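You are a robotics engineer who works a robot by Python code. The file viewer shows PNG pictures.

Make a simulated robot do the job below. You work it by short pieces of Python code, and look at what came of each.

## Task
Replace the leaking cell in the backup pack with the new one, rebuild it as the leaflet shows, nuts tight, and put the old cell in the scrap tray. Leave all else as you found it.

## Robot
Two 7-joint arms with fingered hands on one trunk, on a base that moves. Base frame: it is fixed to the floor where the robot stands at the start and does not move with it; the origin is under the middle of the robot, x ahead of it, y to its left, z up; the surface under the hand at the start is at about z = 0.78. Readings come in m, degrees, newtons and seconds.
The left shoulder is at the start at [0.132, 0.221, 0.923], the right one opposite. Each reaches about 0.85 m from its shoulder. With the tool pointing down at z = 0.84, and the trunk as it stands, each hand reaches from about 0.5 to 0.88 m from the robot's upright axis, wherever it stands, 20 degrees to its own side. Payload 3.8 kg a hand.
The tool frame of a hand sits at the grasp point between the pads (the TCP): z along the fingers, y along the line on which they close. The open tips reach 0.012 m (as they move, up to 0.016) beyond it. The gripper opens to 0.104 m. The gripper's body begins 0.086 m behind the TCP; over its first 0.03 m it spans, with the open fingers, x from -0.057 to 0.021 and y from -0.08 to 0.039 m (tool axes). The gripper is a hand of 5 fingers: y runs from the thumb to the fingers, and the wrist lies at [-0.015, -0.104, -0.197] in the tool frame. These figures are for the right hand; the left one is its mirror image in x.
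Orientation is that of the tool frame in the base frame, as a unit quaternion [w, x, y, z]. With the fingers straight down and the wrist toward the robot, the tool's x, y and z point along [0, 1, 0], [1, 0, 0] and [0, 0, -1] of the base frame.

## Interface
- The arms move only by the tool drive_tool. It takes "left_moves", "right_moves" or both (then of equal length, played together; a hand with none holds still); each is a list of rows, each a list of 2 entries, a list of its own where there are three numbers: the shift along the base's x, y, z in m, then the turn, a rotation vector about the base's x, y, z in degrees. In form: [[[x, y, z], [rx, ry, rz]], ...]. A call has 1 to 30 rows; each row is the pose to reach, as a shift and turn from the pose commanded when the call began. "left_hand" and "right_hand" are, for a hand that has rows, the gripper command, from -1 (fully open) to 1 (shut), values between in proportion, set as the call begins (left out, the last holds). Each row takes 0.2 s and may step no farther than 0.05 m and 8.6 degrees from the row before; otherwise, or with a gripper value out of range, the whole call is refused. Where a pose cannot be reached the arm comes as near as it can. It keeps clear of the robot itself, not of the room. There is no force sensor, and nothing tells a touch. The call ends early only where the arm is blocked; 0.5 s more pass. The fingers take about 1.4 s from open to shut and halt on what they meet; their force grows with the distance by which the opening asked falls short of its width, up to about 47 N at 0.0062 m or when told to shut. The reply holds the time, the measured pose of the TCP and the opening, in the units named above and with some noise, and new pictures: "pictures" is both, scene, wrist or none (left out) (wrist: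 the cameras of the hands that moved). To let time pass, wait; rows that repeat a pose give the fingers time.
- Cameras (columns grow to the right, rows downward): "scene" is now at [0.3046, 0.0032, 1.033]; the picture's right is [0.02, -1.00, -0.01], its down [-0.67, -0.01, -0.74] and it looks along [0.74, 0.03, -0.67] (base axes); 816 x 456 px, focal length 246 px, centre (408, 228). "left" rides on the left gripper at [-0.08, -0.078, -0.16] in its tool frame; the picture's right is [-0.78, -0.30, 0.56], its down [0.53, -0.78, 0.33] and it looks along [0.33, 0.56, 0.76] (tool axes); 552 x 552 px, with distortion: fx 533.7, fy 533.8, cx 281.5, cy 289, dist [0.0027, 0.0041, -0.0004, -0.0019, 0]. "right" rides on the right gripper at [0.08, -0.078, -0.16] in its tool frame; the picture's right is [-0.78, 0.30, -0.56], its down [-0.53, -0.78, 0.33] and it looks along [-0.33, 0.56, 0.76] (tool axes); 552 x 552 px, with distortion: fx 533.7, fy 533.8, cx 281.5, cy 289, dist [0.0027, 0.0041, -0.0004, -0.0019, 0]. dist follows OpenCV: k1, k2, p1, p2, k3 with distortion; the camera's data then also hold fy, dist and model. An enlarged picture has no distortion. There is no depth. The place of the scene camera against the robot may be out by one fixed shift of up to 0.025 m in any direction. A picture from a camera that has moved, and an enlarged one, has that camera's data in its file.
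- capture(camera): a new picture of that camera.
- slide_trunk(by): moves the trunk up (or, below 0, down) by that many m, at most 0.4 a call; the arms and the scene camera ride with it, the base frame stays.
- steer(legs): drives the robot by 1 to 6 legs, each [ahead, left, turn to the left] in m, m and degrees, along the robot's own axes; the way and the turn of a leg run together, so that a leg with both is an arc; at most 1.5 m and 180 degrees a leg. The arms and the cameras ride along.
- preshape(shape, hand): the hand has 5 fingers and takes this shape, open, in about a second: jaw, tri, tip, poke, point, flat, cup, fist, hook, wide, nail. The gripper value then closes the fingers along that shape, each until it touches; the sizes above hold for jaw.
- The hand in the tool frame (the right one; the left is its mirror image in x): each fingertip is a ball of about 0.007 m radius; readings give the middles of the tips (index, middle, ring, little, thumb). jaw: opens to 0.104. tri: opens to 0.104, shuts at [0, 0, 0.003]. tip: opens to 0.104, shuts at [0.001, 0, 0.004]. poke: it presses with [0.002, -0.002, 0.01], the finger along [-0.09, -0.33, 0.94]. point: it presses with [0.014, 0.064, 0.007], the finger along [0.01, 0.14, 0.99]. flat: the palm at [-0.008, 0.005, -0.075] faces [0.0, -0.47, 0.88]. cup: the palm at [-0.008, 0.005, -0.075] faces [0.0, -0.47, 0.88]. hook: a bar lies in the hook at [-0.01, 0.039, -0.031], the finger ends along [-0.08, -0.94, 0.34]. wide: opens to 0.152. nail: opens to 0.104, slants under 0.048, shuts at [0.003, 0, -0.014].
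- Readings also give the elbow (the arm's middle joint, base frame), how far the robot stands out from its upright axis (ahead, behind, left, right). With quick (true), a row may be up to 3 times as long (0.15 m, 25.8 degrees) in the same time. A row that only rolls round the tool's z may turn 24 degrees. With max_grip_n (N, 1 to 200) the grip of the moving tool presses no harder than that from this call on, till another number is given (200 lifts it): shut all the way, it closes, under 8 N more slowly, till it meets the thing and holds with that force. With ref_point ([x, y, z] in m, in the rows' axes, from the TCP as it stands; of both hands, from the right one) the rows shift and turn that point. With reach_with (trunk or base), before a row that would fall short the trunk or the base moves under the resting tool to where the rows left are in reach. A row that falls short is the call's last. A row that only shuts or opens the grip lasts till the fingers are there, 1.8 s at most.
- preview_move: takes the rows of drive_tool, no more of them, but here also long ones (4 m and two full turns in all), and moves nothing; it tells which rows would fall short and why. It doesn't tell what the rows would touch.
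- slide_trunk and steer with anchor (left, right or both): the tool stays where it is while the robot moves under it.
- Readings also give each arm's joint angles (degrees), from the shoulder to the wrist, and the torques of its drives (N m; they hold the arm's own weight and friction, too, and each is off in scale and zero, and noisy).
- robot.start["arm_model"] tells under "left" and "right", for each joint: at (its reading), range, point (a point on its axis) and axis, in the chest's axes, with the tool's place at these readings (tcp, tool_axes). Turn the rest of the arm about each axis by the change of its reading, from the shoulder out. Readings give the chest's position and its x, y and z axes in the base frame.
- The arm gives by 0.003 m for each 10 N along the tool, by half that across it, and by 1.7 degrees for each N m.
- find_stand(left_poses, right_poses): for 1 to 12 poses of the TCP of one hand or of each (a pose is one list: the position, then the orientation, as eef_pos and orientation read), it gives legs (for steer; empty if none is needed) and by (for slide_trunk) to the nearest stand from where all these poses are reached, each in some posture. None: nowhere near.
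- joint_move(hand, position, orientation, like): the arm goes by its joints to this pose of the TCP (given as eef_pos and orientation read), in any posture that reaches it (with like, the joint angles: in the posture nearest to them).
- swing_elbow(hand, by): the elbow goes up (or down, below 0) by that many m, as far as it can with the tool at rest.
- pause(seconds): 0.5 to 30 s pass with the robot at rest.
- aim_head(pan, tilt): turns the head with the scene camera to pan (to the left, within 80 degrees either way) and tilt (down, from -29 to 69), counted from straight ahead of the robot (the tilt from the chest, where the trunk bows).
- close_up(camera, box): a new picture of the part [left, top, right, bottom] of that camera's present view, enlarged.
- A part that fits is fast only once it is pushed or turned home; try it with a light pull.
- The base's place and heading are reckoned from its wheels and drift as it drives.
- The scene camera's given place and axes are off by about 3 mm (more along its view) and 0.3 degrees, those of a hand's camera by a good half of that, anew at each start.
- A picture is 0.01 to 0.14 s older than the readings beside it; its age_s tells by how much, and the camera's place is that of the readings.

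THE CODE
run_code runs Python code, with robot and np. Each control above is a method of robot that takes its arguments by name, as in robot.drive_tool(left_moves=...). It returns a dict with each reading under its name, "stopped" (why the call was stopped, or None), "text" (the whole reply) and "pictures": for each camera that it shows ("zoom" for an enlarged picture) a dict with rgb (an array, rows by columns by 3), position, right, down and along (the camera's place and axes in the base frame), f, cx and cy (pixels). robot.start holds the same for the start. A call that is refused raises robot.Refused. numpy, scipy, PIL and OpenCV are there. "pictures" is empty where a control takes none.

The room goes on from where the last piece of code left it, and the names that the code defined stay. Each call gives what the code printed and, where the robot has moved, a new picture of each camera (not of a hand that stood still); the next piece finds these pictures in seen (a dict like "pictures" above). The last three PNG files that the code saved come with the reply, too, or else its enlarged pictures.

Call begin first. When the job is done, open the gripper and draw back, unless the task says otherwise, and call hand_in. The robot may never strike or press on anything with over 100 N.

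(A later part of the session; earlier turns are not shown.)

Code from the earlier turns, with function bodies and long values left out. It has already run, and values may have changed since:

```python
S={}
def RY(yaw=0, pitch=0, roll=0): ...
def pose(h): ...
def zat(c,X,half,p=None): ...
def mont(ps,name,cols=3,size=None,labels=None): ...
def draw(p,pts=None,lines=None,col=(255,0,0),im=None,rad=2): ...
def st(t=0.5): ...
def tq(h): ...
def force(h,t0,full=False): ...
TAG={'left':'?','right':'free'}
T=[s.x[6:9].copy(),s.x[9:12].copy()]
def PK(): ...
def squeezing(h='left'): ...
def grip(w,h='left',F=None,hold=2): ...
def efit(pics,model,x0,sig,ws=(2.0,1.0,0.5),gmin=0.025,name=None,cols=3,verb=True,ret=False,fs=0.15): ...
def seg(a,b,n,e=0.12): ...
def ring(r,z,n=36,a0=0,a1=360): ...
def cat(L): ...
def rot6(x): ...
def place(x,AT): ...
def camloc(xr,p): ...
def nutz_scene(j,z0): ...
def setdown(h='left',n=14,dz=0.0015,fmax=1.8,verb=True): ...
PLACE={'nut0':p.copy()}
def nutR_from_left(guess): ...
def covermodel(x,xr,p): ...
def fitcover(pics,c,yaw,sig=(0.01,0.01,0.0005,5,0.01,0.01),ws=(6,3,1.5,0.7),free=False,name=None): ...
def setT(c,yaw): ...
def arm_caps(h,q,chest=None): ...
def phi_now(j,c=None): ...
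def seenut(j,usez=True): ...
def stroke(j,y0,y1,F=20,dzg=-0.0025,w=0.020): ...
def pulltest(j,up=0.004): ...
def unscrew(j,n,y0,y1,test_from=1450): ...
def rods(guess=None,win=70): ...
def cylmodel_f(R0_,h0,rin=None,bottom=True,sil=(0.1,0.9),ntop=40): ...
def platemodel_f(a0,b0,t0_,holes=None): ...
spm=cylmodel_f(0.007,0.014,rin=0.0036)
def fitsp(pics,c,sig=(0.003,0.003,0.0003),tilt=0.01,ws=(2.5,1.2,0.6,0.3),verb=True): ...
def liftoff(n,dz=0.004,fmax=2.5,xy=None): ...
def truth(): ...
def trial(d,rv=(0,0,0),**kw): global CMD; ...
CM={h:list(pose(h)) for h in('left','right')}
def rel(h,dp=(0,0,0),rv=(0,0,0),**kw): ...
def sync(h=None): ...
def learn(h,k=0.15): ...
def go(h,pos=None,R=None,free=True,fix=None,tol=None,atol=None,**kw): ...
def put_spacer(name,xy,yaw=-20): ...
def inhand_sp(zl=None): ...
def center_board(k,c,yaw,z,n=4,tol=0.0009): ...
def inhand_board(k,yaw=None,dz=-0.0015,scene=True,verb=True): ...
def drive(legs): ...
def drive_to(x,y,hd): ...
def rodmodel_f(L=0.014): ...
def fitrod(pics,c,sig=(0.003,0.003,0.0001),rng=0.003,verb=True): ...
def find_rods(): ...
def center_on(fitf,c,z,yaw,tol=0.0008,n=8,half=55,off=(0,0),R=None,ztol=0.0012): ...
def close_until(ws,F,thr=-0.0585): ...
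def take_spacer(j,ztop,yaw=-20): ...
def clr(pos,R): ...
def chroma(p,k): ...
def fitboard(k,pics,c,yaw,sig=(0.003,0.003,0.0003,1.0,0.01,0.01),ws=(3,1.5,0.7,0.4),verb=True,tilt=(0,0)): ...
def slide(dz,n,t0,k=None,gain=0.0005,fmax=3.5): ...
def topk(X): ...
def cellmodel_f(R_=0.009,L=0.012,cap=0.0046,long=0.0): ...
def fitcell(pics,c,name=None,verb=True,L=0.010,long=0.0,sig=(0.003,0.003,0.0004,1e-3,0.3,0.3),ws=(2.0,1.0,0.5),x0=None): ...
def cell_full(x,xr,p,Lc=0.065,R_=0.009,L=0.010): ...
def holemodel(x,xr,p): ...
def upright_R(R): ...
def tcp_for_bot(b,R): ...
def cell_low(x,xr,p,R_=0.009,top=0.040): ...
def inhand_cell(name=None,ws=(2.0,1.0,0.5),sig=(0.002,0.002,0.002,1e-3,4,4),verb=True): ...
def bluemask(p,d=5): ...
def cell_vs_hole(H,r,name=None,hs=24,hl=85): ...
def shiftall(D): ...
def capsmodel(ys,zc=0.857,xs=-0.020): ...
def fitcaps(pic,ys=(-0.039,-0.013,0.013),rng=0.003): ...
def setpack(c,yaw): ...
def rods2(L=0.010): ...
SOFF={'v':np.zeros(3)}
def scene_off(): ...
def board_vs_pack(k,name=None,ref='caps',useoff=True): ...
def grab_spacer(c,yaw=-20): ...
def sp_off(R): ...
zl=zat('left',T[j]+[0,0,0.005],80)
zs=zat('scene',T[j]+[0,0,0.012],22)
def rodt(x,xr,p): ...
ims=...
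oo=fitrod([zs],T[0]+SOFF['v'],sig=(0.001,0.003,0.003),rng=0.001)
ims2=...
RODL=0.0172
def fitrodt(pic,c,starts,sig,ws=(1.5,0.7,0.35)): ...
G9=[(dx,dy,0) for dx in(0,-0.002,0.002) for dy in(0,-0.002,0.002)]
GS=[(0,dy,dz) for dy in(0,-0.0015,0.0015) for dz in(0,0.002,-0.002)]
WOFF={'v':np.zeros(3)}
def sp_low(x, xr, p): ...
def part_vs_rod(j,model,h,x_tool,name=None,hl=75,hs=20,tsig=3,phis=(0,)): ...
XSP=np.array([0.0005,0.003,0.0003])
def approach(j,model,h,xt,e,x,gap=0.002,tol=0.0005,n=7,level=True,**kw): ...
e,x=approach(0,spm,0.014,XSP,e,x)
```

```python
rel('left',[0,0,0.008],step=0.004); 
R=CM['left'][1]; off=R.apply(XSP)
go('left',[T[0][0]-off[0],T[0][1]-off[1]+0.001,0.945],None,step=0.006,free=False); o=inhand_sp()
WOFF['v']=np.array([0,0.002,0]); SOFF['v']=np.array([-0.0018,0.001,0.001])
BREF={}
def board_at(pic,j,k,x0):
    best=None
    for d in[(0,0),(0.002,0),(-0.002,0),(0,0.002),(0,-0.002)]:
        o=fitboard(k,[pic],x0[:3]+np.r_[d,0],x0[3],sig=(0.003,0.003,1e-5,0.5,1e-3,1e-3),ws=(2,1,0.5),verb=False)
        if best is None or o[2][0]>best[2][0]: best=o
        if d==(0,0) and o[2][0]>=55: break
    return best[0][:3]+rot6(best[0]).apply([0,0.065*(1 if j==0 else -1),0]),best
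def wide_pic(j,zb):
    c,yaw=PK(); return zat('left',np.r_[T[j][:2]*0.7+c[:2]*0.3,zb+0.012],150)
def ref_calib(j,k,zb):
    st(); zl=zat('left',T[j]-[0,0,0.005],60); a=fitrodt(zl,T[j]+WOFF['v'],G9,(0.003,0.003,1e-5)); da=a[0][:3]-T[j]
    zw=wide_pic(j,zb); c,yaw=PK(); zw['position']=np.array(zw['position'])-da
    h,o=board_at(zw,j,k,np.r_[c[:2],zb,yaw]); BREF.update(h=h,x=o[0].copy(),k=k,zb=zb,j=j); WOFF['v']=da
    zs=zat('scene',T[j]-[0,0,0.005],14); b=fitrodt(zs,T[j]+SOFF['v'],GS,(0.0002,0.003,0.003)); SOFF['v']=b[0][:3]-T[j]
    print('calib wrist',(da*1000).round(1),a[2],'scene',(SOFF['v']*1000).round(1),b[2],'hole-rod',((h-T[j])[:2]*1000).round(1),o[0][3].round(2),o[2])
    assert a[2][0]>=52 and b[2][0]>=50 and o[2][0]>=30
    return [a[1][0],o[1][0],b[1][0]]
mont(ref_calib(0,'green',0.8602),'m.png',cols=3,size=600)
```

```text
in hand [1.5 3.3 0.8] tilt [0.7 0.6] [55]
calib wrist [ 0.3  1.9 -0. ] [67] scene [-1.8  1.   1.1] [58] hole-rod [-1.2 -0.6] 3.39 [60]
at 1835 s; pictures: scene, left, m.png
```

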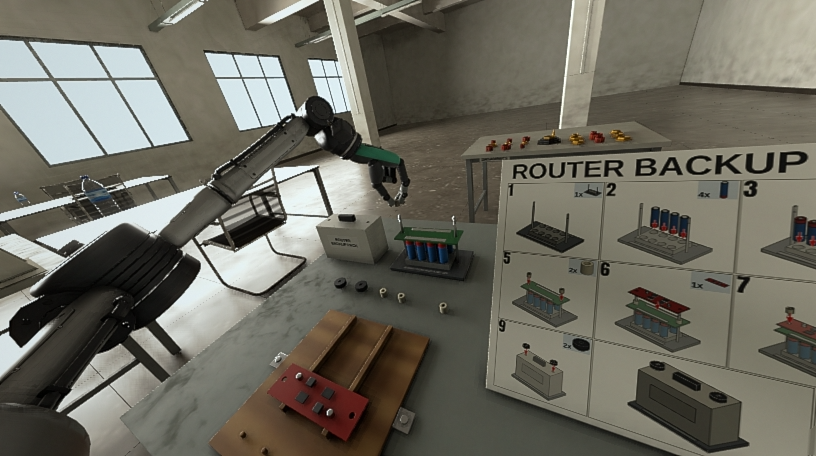

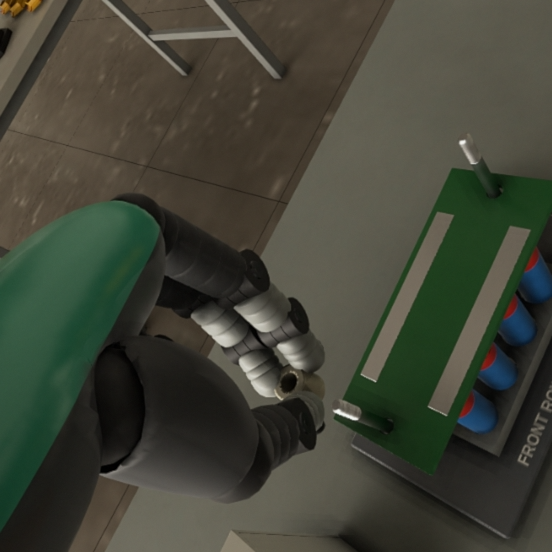

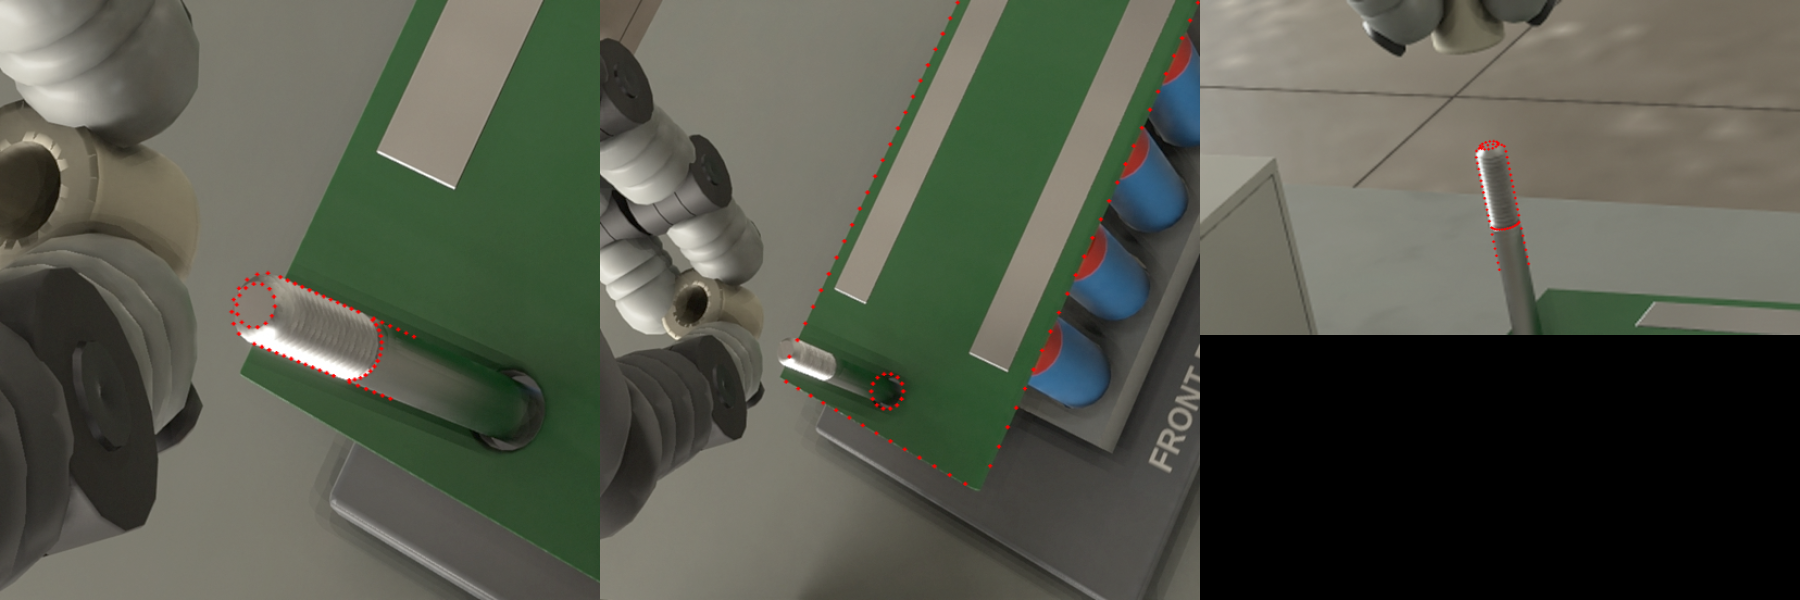

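```python
def scene_board(j,k,x0):
    zs=zat('scene',np.r_[T[j][:2],x0[2]+0.01],34); best=None
    for d in[(0,0,0),(0,0.0015,0),(0,-0.0015,0),(0,0,0.0015),(0,0,-0.0015)]:
        o=fitboard(k,[zs],x0[:3]+d,x0[3],sig=(1e-5,0.003,0.003,1e-3,1e-3,1e-3),ws=(2,1,0.5),verb=False)
        if best is None or o[2][0]>best[2][0]: best=o
    return best
def ref_calib2(j,k,zb):
    ims=ref_calib(j,k,zb); x0=BREF['x'].copy(); x0[:3]+=SOFF['v']; o=scene_board(j,k,x0); BREF['sx']=o[0].copy(); BREF['soff']=SOFF['v'].copy(); print('   scene board',((o[0][:3]-x0[:3])*1000).round(1),o[2])
    return ims+[o[1][0]]
def part_vs_rod(j,model,h,x_tool,name=None,hl=75,hs=20,tsig=2,phis=(0,),tilt0=(0,0)):
    st(); p,R=pose('left'); top=p+R.apply(x_tool); k=BREF['k']; assert BREF['j']==j
    mid=(T[j]+top)/2-[0,0,0.008]
    zl=zat('left',mid,hl); zs=zat('scene',mid+[0,0,0.002],hs); zw=wide_pic(j,BREF['zb'])
    x0=BREF['x'].copy(); x0[:3]+=WOFF['v']; hh,a=board_at(zw,j,k,x0); da=hh-BREF['h']; da[2]=0
    b=scene_board(j,k,BREF['sx']); db=BREF['soff']+b[0][:3]-BREF['sx'][:3]
    assert np.linalg.norm(da)<0.006 and np.linalg.norm(db-BREF['soff'])<0.004 and a[2][0]>=25,(da,db,a[2],b[2])
    zl['position']=np.array(zl['position'])-da; zs['position']=np.array(zs['position'])-db
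    best=None
    for d in [(0,0,0),(0.0015,0,0),(-0.0015,0,0),(0,0.0015,0),(0,-0.0015,0),(0,0,0.0015),(0,0,-0.0015)]:
      for ph in phis:
        o=efit([zl,zs],model,[*(top-da+d),ph,*tilt0],[0.003,0.003,0.003,1e-3 if len(phis)==1 else 20,tsig,tsig],ws=(1.8,0.9,0.45),ret=True,verb=False)
        if best is None or sum(o[2])>sum(best[2]): best=o
    x=best[0]; ax=rot6(x).apply([0,0,1]); bot=x[:3]-ax*h; LAST['inl']=best[2]
    print('refs',(da*1000).round(1),a[2],(db*1000).round(1),b[2],'| bottom-tip mm',((bot-T[j])*1000).round(1),'tilt',x[4:6].round(1),best[2],'w',S['left_width'],'tcp',S['left_eef_pos'])
    if name:
        ims=[]
        for z_,im in zip((zl,zs),best[1]):
            A=rodt(np.r_[T[j],0,0,0],np.r_[T[j],0,0,0],z_)[0]; ims.append(draw(z_,A,im=im,col=(0,255,0),rad=1))
        mont(ims,name,cols=2)
    return bot-T[j],x
LAST={}
mont(ref_calib2(0,'green',0.8602),'r.png',cols=2)
e,x=part_vs_rod(0,spm,0.014,XSP,None,hl=85,hs=26)
rel('left',np.r_[-e[:2]*0.8,-(e[2]-0.004)],step=0.005,hold=1)
e,x=part_vs_rod(0,spm,0.014,XSP,'m.png')
```

```text
calib wrist [ 0.4  1.9 -0. ] [66] scene [-1.7  1.   1.2] [58] hole-rod [-1.2 -0.6] 3.35 [60]
   scene board [-0.   0.3 -1.1] [46]
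refs [0.3 2.  0. ] [62] [-1.7  1.   1.2] [55] | bottom-tip mm [-0.9 -0.9 23. ] tilt [0.3 2. ] [52, 63] w 0.0081 tcp [0.844, 0.3898, 0.9449]
refs [0.1 3.1 0. ] [55] [-1.7  1.   1.2] [54] | bottom-tip mm [0.5 0.1 4.8] tilt [0.4 2.7] [55, 61] w 0.0081 tcp [0.8454, 0.3912, 0.9264]
at 1838 s; pictures: scene, left, r.png, m.png
```

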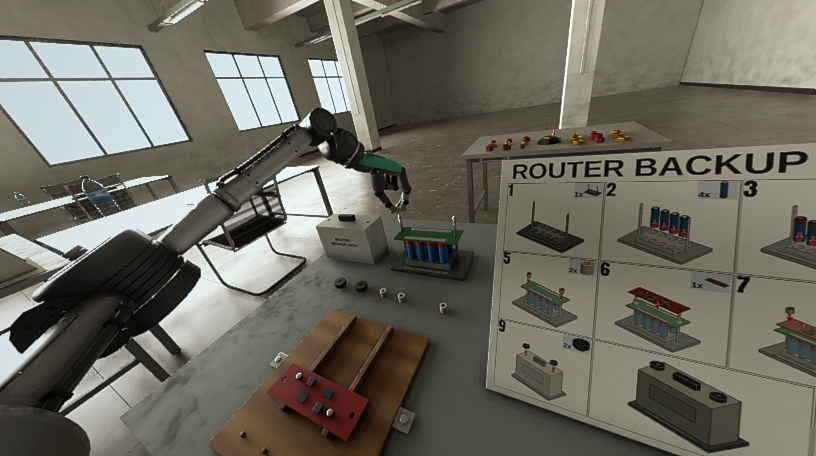

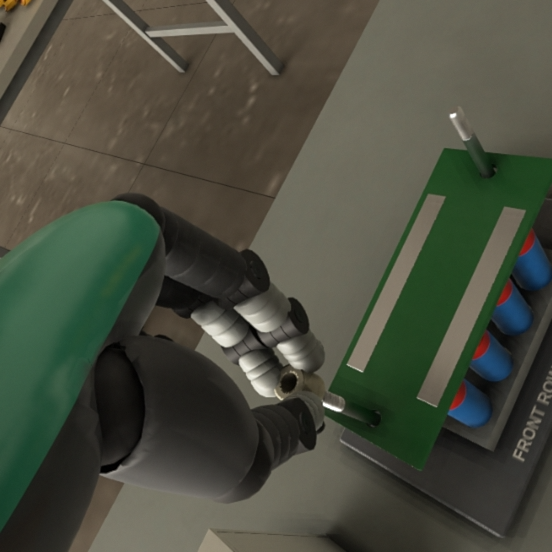

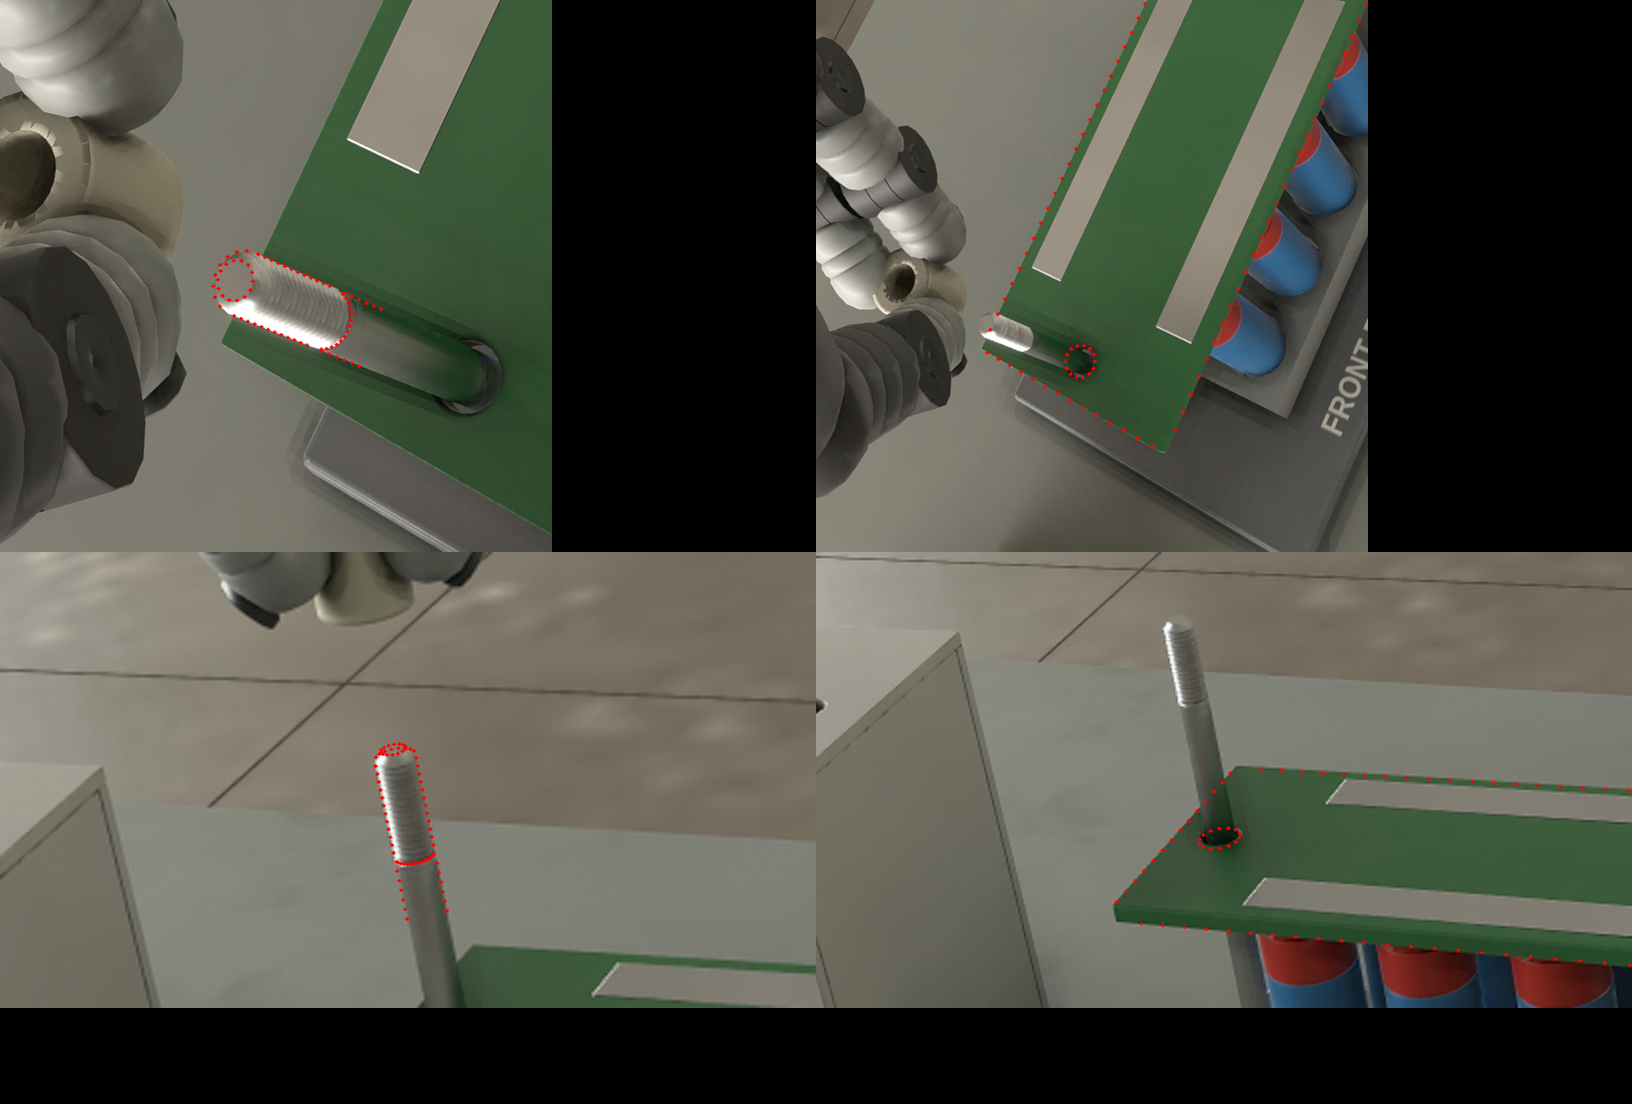

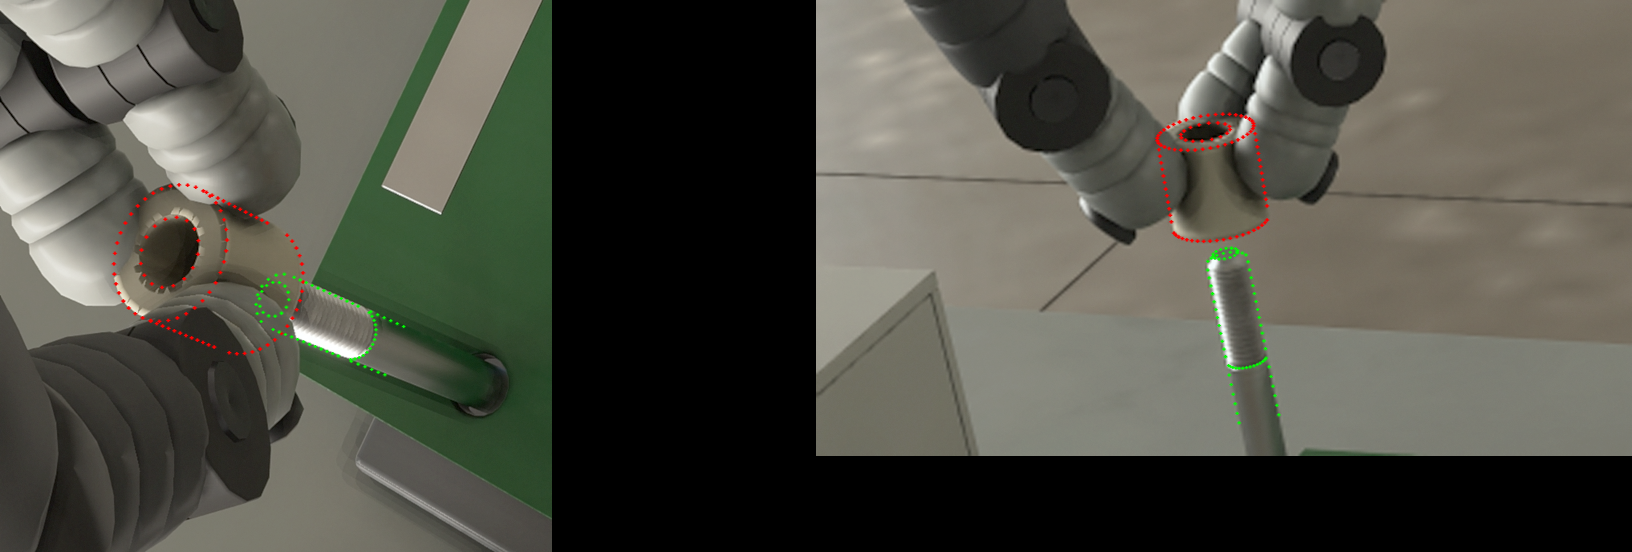

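```python
def close_in(j,model,h,xt,e,gap=0.0012,tol=0.0007,n=5,minl=(40,40),**kw):
    for i in range(n):
        assert np.linalg.norm(e[:2])<0.004, e
        rel('left',np.r_[-e[:2]*0.7,-(e[2]-gap)*0.85],step=0.004,hold=1)
        e,x=part_vs_rod(j,model,h,xt,'m.png',**kw)
        assert all(a>=b for a,b in zip(LAST['inl'],minl)),LAST
        if np.linalg.norm(e[:2])<tol and e[2]<gap+0.0012: break
    return e,x
st(); t0=tq('left')
e,x=close_in(0,spm,0.014,XSP,e)
for i in range(4):
    rel('left',[0,0,-0.002],step=0.004,hold=1); F=force('left',t0); print(S['left_eef_pos'],S['left_width'],F.round(1))
    if np.linalg.norm(F)>1.8: break
e,x=part_vs_rod(0,spm,0.014,XSP,'m2.png')
```

```text
refs [1.5 1.2 0. ] [55] [-1.7  1.   1.2] [51] | bottom-tip mm [0.1 0.6 2.5] tilt [0. 3.] [54, 59] w 0.0081 tcp [0.8459, 0.3917, 0.9246]
refs [0.9 3.1 0. ] [53] [-1.7  0.9  1.2] [53] | bottom-tip mm [ 0.2 -0.2  1.2] tilt [0.2 2.9] [51, 68] w 0.0081 tcp [0.8463, 0.3907, 0.9213]
[0.8457, 0.3901, 0.9207] 0.0081 [-0.3  0.  -0.1]
[0.8463, 0.3899, 0.9181] 0.0081 [-0.3  0.1 -0.1]
[0.8461, 0.391, 0.9168] 0.0084 [ 0.2 -0.2 -0.3]
[0.8462, 0.3913, 0.9135] 0.009 [-0.2  0.1 -0.1]
refs [0.9 3.5 0. ] [56] [-1.7  1.   1.3] [56] | bottom-tip mm [ 0.8  0.4 -7.2] tilt [-0.6  1.2] [56, 62] w 0.009 tcp [0.8462, 0.3913, 0.9137]
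at 1843 s; pictures: scene, left, m.png, m2.png
```

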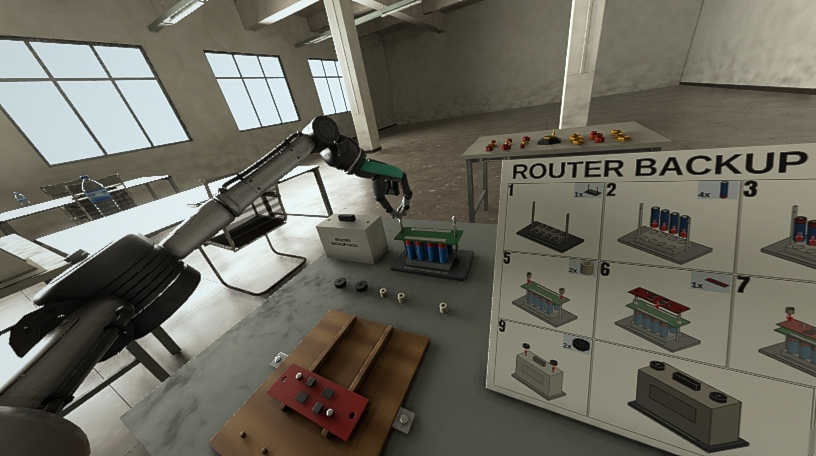

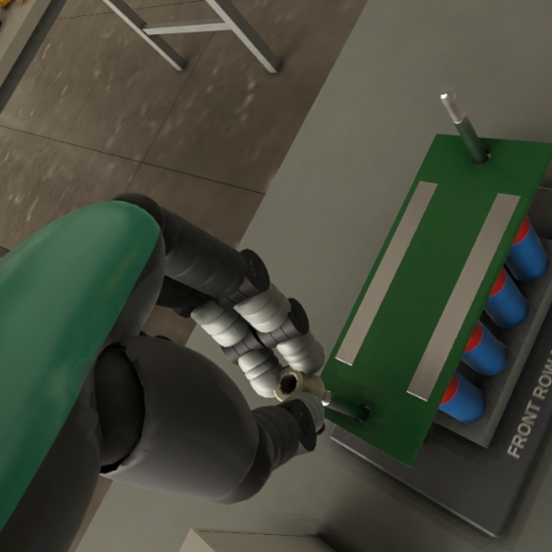

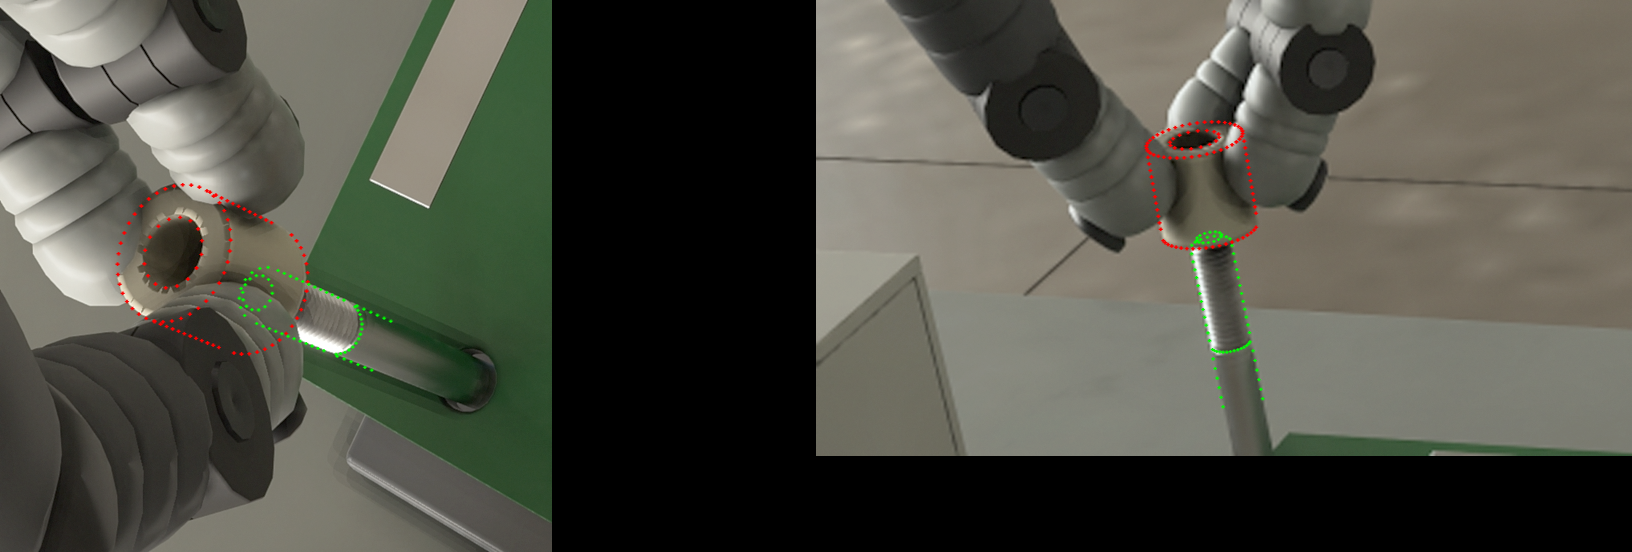

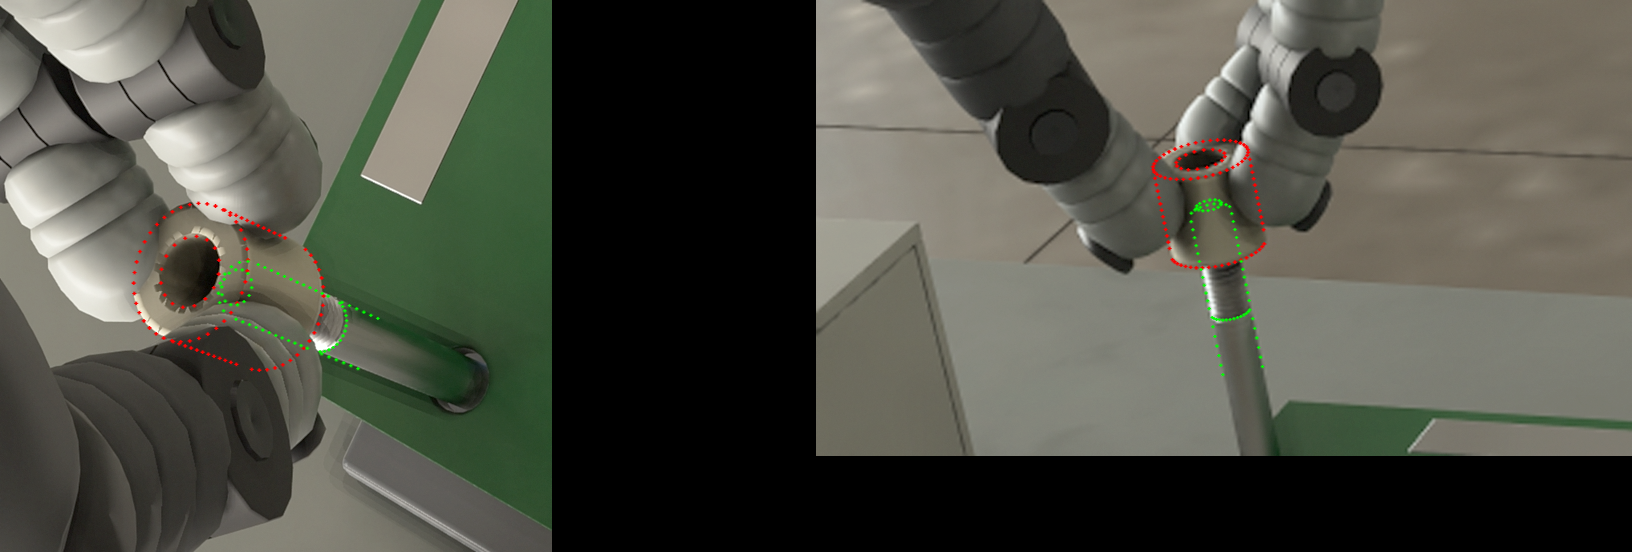

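```python
def finish_spacer(j,ztop,t0):
    n=int(np.ceil((pose('left')[0][2]-(ztop+0.004))/0.005)); dz=-(pose('left')[0][2]-(ztop+0.004))/n
    ok=slide(dz,n,t0); assert ok
    print(setdown(n=3,dz=0.0013,fmax=1.2)); print(pose('left')[0])
    grip(0.026,F=6); st(); rel('left',[0,0,0.02],step=0.006); rel('left',[0,0,0.935-CM['left'][0][2]],step=0.012); st(); TAG['left']='free'
    c=np.r_[T[j][:2],ztop]; zl=zat('left',c-[0,0,0.005],60); zs=zat('scene',c,20); zs['position']=np.array(zs['position'])-SOFF['v']
    o=fitsp([zs],c,sig=(0.0003,0.002,0.003),ws=(2,1,0.5)); return [zl['rgb'],o[1][0]]
mont(finish_spacer(0,0.8738,t0),'m.png',cols=2)
```

```text
[0.8455, 0.3898, 0.9108] 0.009 [-0.2  0.3 -0.1] 
    [0.8469, 0.3901, 0.9068] 0.0091 [-0.6  0.3 -0.1] 
    [0.8454, 0.3906, 0.9006] 0.0091 [-0.1  0.1 -0.3] 
    [0.8453, 0.3904, 0.8975] 0.008 [-0.4  0.  -0. ] 
    [0.8454, 0.391, 0.8928] 0.008 [-0.2 -0.1 -0.4] 
    [0.8445, 0.3902, 0.8874] 0.0079 [ 0.3  0.3 -0.4] 
    [0.8446, 0.3899, 0.8837] 0.0079 [ 0.9  0.8 -0.2] 
    [0.8454, 0.3899, 0.8801] 0.0087 [-0.6 -0.1 -0.3] 
    [0.8468, 0.3904, 0.8758] [-0.1 -0.   0.1]
    [0.845, 0.3914, 0.8757] [ 0.8 -0.3 -0.4]
    [0.8452, 0.3911, 0.8746] [ 0.2 -0.  -0.1]
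False
[0.8452 0.3911 0.8746]
fit [0.8477 0.3884 0.8735 0.     0.0001 0.0002] inliers [75] of [100]
at 1856 s; pictures: scene, left, m.png
```

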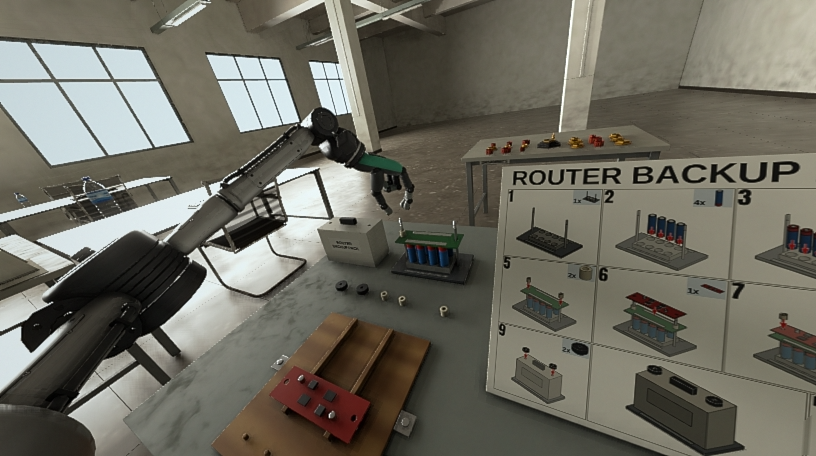

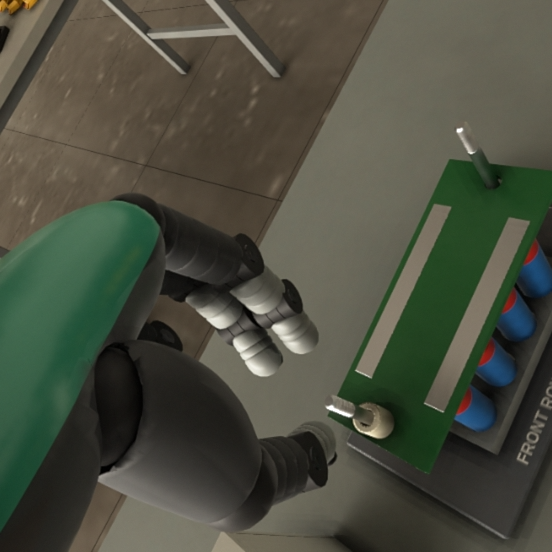

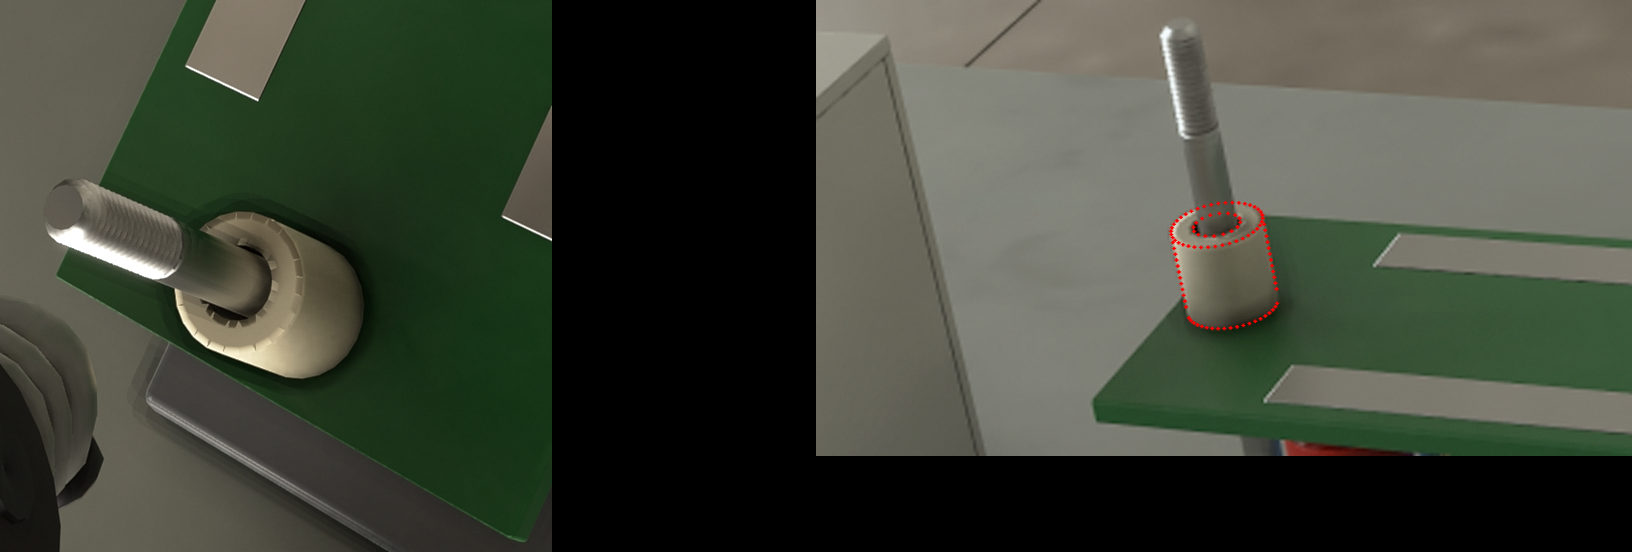

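```python
def fetch_spacer(name):
    c=PLACE[name].copy(); c[2]=0.7945
    p=CM['left'][0]; go('left',[p[0],p[1],max(p[2],0.945)],None,step=0.015)
    go('left',[c[0]+0.02,c[1],0.945],RY(-20),step=0.03); go('left',[c[0],c[1],0.825],RY(-20),step=0.02)
    zl=zat('left',c-[0,0,0.005],60); o=fitsp([zl],c,sig=(0.005,0.005,0.0003),ws=(5,2.5,1.2,0.6,0.3)); assert o[2][0]>75
    o=grab_spacer(o[0][:3]); assert o[2][0]>45 and squeezing()<-0.0585
    rel('left',[0,0,0.945-CM['left'][0][2]],step=0.015); return o
def hover_rod(j,xt,yaw=-35,z=0.945):
    R=RY(yaw); off=R.apply(xt)
    go('left',[T[j][0]-off[0],T[j][1]-off[1]+0.001,z],R,step=0.012)
o=fetch_spacer('s3'); hover_rod(1,XSP); o=inhand_sp()
WOFF['v']=np.array([0,0.001,0])
mont(ref_calib2(1,'green',0.8602),'r.png',cols=2)
e,x=part_vs_rod(1,spm,0.014,XSP,'m.png',hl=85,hs=26)
```

```text
fit [ 0.716   0.2439  0.7947 -0.     -0.0005  0.    ] inliers [95] of [100]
   F [ 0.2  0.  -0.1]
   e [ 0.5  1.1 -0.5] [98]   e [ 0.1  0.6 -0.6] [98]
   close 0.0095 0.0098 [[-0.0094, 0.0117, 0.0037], [0.0092, 0.0096, 0.0045], [-0.0004, -0.0116, 0.0014]] -0.0627
True [-0.   0.1  0.2] 0.0084 [[-0.0087, 0.0111, 0.0042], [0.0077, 0.0086, 0.0045], [0.0006, -0.0101, 0.0018]] -0.0639
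in hand [ 0.7  1.2 -0.1] tilt [1.1 2.6] [68]
in hand [1.8 1.5 0.5] tilt [1.5 2.1] [69]
calib wrist [-0.4  3.6 -0. ] [65] scene [-1.7  0.9  0.7] [65] hole-rod [-1.2 -0.3] 3.56 [40]
   scene board [-0.  -0.1 -0.6] [46]
refs [-0.4  3.6  0. ] [41] [-1.7  0.9  0.7] [47] | bottom-tip mm [-2.4 -1.7 24.2] tilt [1.4 2.1] [58, 55] w 0.0083 tcp [0.8516, 0.2595, 0.9455]
at 1880 s; pictures: scene, left, r.png, m.png
```

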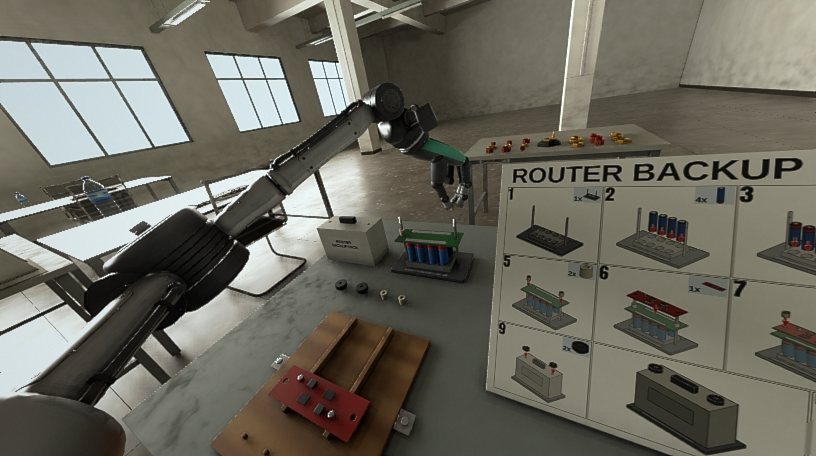

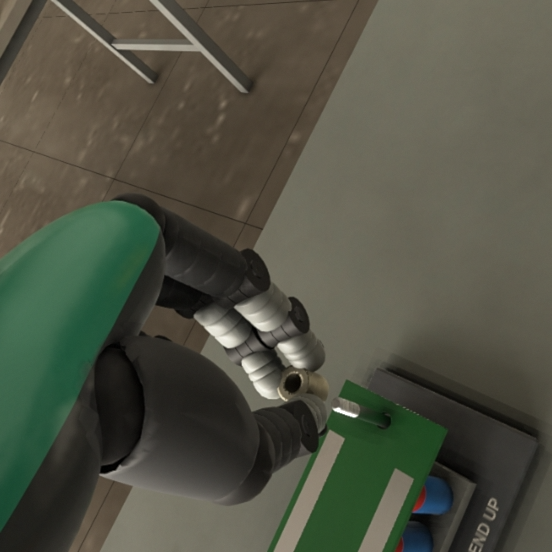

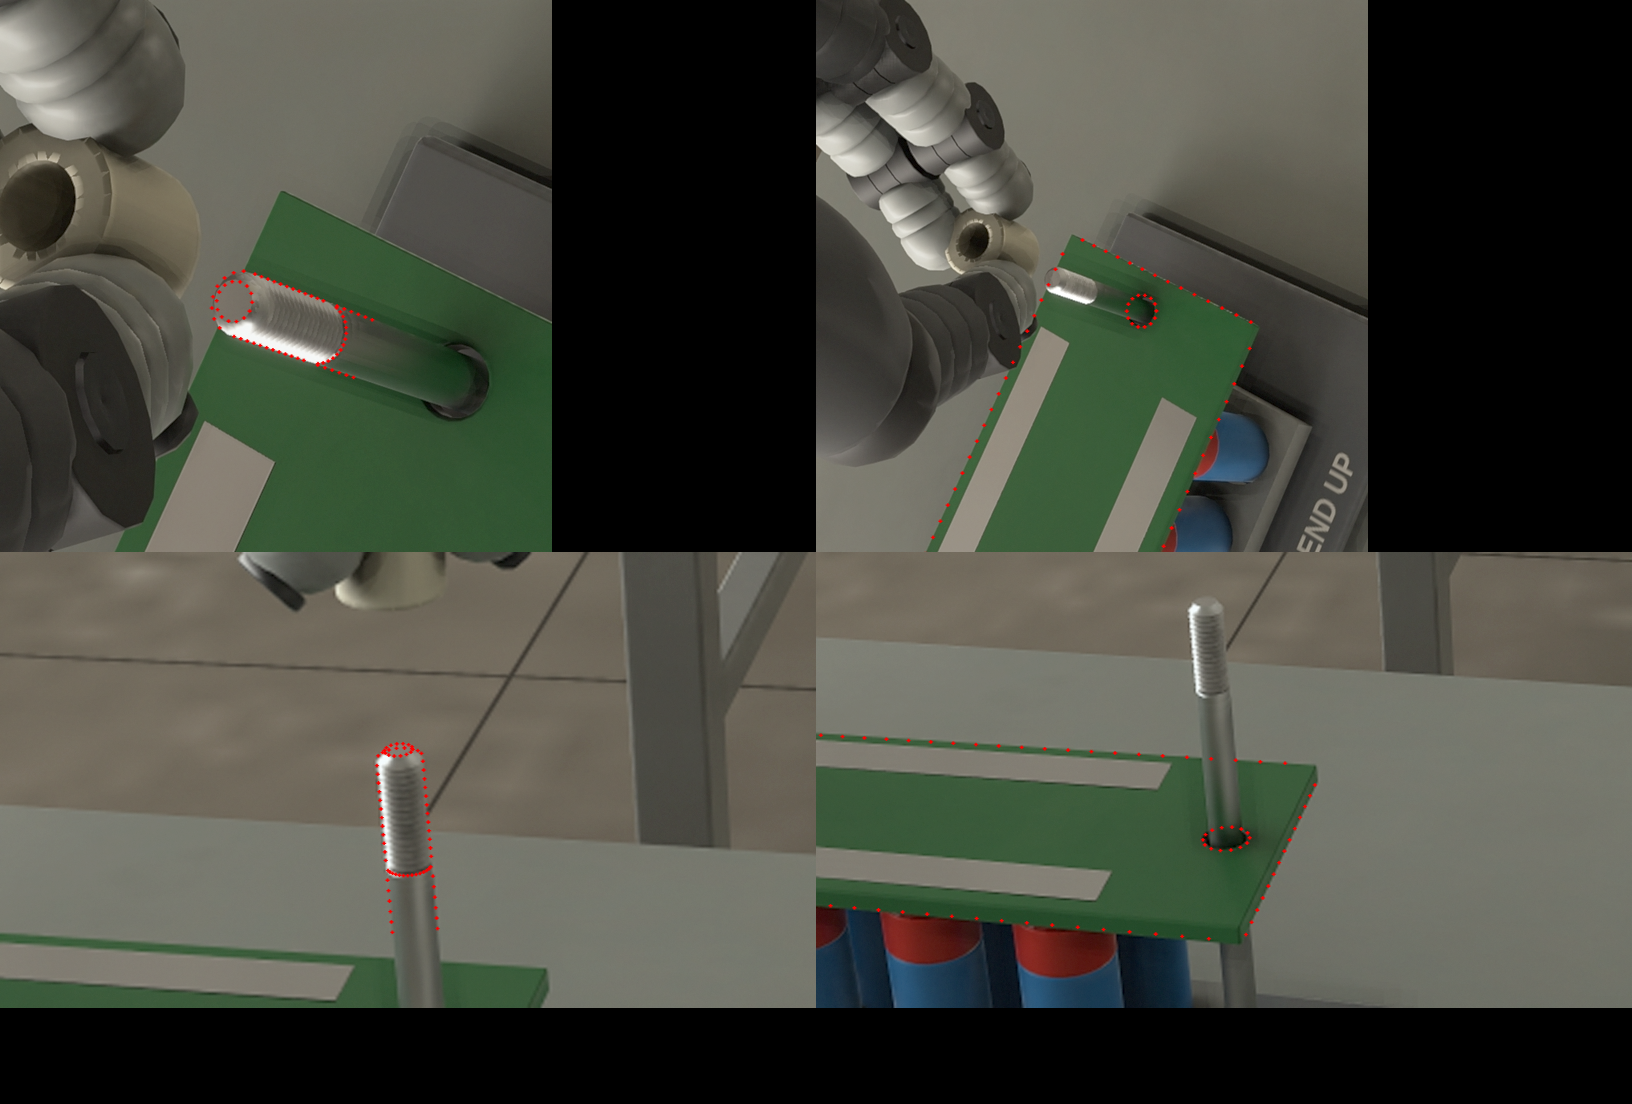

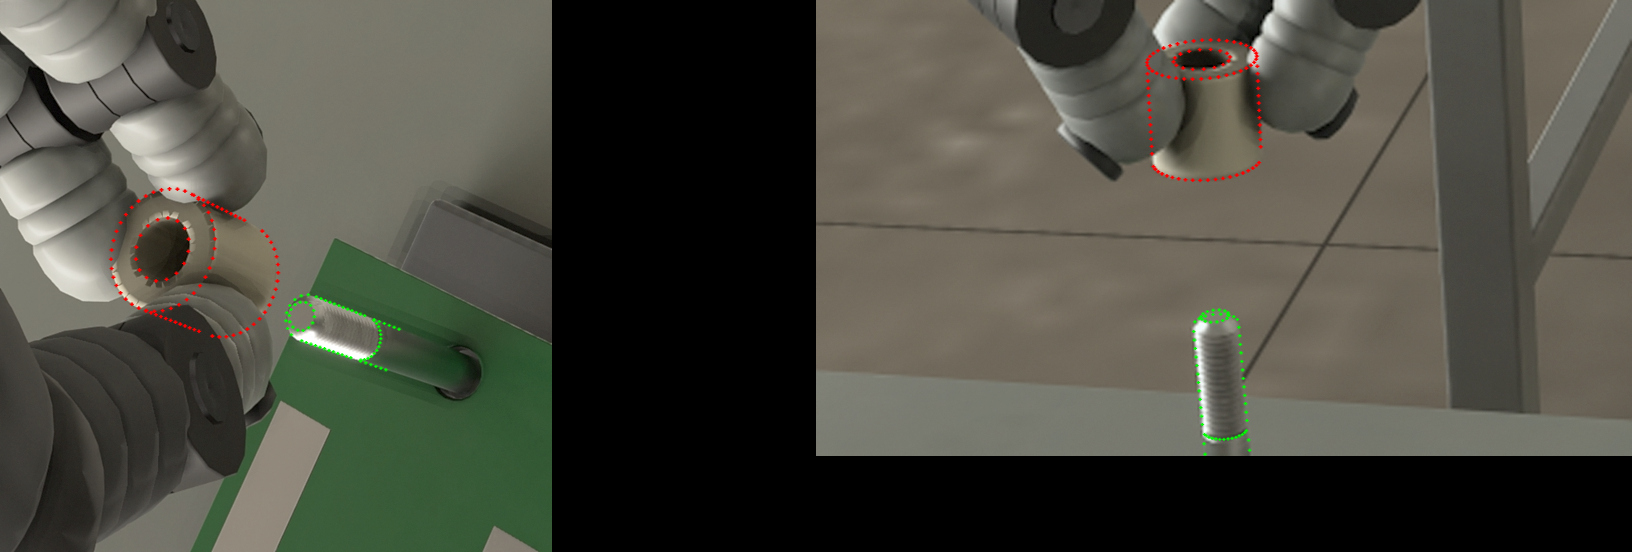

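```python
def put_on_rod(j,e,xt):
    rel('left',np.r_[-e[:2]*0.9,-(e[2]-0.0045)],step=0.005,hold=1)
    e,x=part_vs_rod(j,spm,0.014,xt,'m.png'); assert min(LAST['inl'])>=40
    st(); t0=tq('left')
    e,x=close_in(j,spm,0.014,xt,e,n=6); assert np.linalg.norm(e[:2])<0.001
    for i in range(4):
        rel('left',[0,0,-0.002],step=0.004,hold=1); F=force('left',t0); print(S['left_eef_pos'],S['left_width'],F.round(1))
        if np.linalg.norm(F)>1.8: break
    e,x=part_vs_rod(j,spm,0.014,xt,'m2.png'); return e,t0
XS2=np.array([0.0007,0.0015,0.0003])
e,t0=put_on_rod(1,e,XS2)
```

```text
refs [0.5 3.6 0. ] [35] [-1.7  0.9  0.7] [46] | bottom-tip mm [-0.1  0.2  3.9] tilt [1.6 2.7] [68, 59] w 0.0083 tcp [0.8544, 0.2626, 0.9257]
refs [1.4 3.4 0. ] [34] [-1.7  0.9  0.7] [47] | bottom-tip mm [-0.4 -0.1  2.7] tilt [2.  2.3] [68, 58] w 0.0083 tcp [0.8544, 0.2614, 0.9236]
refs [0.6 2.5 0. ] [35] [-1.7  0.9  0.7] [45] | bottom-tip mm [1.  0.4 1.1] tilt [1.8 2.2] [62, 55] w 0.0083 tcp [0.857, 0.2632, 0.9227]
refs [0.2 3.4 0. ] [36] [-1.7  0.9  0.8] [47] | bottom-tip mm [0.  0.8 0.6] tilt [1.6 2.2] [66, 56] w 0.0083 tcp [0.8546, 0.2632, 0.9225]
refs [-0.3  1.4  0. ] [34] [-1.7  0.9  0.7] [47] | bottom-tip mm [ 1.1 -0.2  1.1] tilt [1.3 2.6] [64, 56] w 0.0083 tcp [0.8543, 0.2616, 0.922]
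refs [0.9 2.9 0. ] [33] [-1.7  0.8  0.7] [47] | bottom-tip mm [-0.2 -0.4  0.6] tilt [1.5 2.2] [66, 60] w 0.0083 tcp [0.855, 0.2606, 0.9211]
[0.8541, 0.259, 0.9206] 0.0083 [-0.1  0.1  0. ]
[0.8535, 0.2603, 0.9188] 0.0083 [0.4 0.2 0.2]
[0.8539, 0.2606, 0.9168] 0.0083 [0.6 0.5 0.2]
[0.8533, 0.2618, 0.9148] 0.0083 [1.1 0.7 0.7]
refs [-0.   1.1  0. ] [34] [-1.7  0.9  0.6] [47] | bottom-tip mm [-0.9 -0.1 -6.4] tilt [0.9 0.1] [71, 61] w 0.0084 tcp [0.853, 0.2614, 0.9145]
at 1890 s; pictures: scene, left, m.png, m2.png
```

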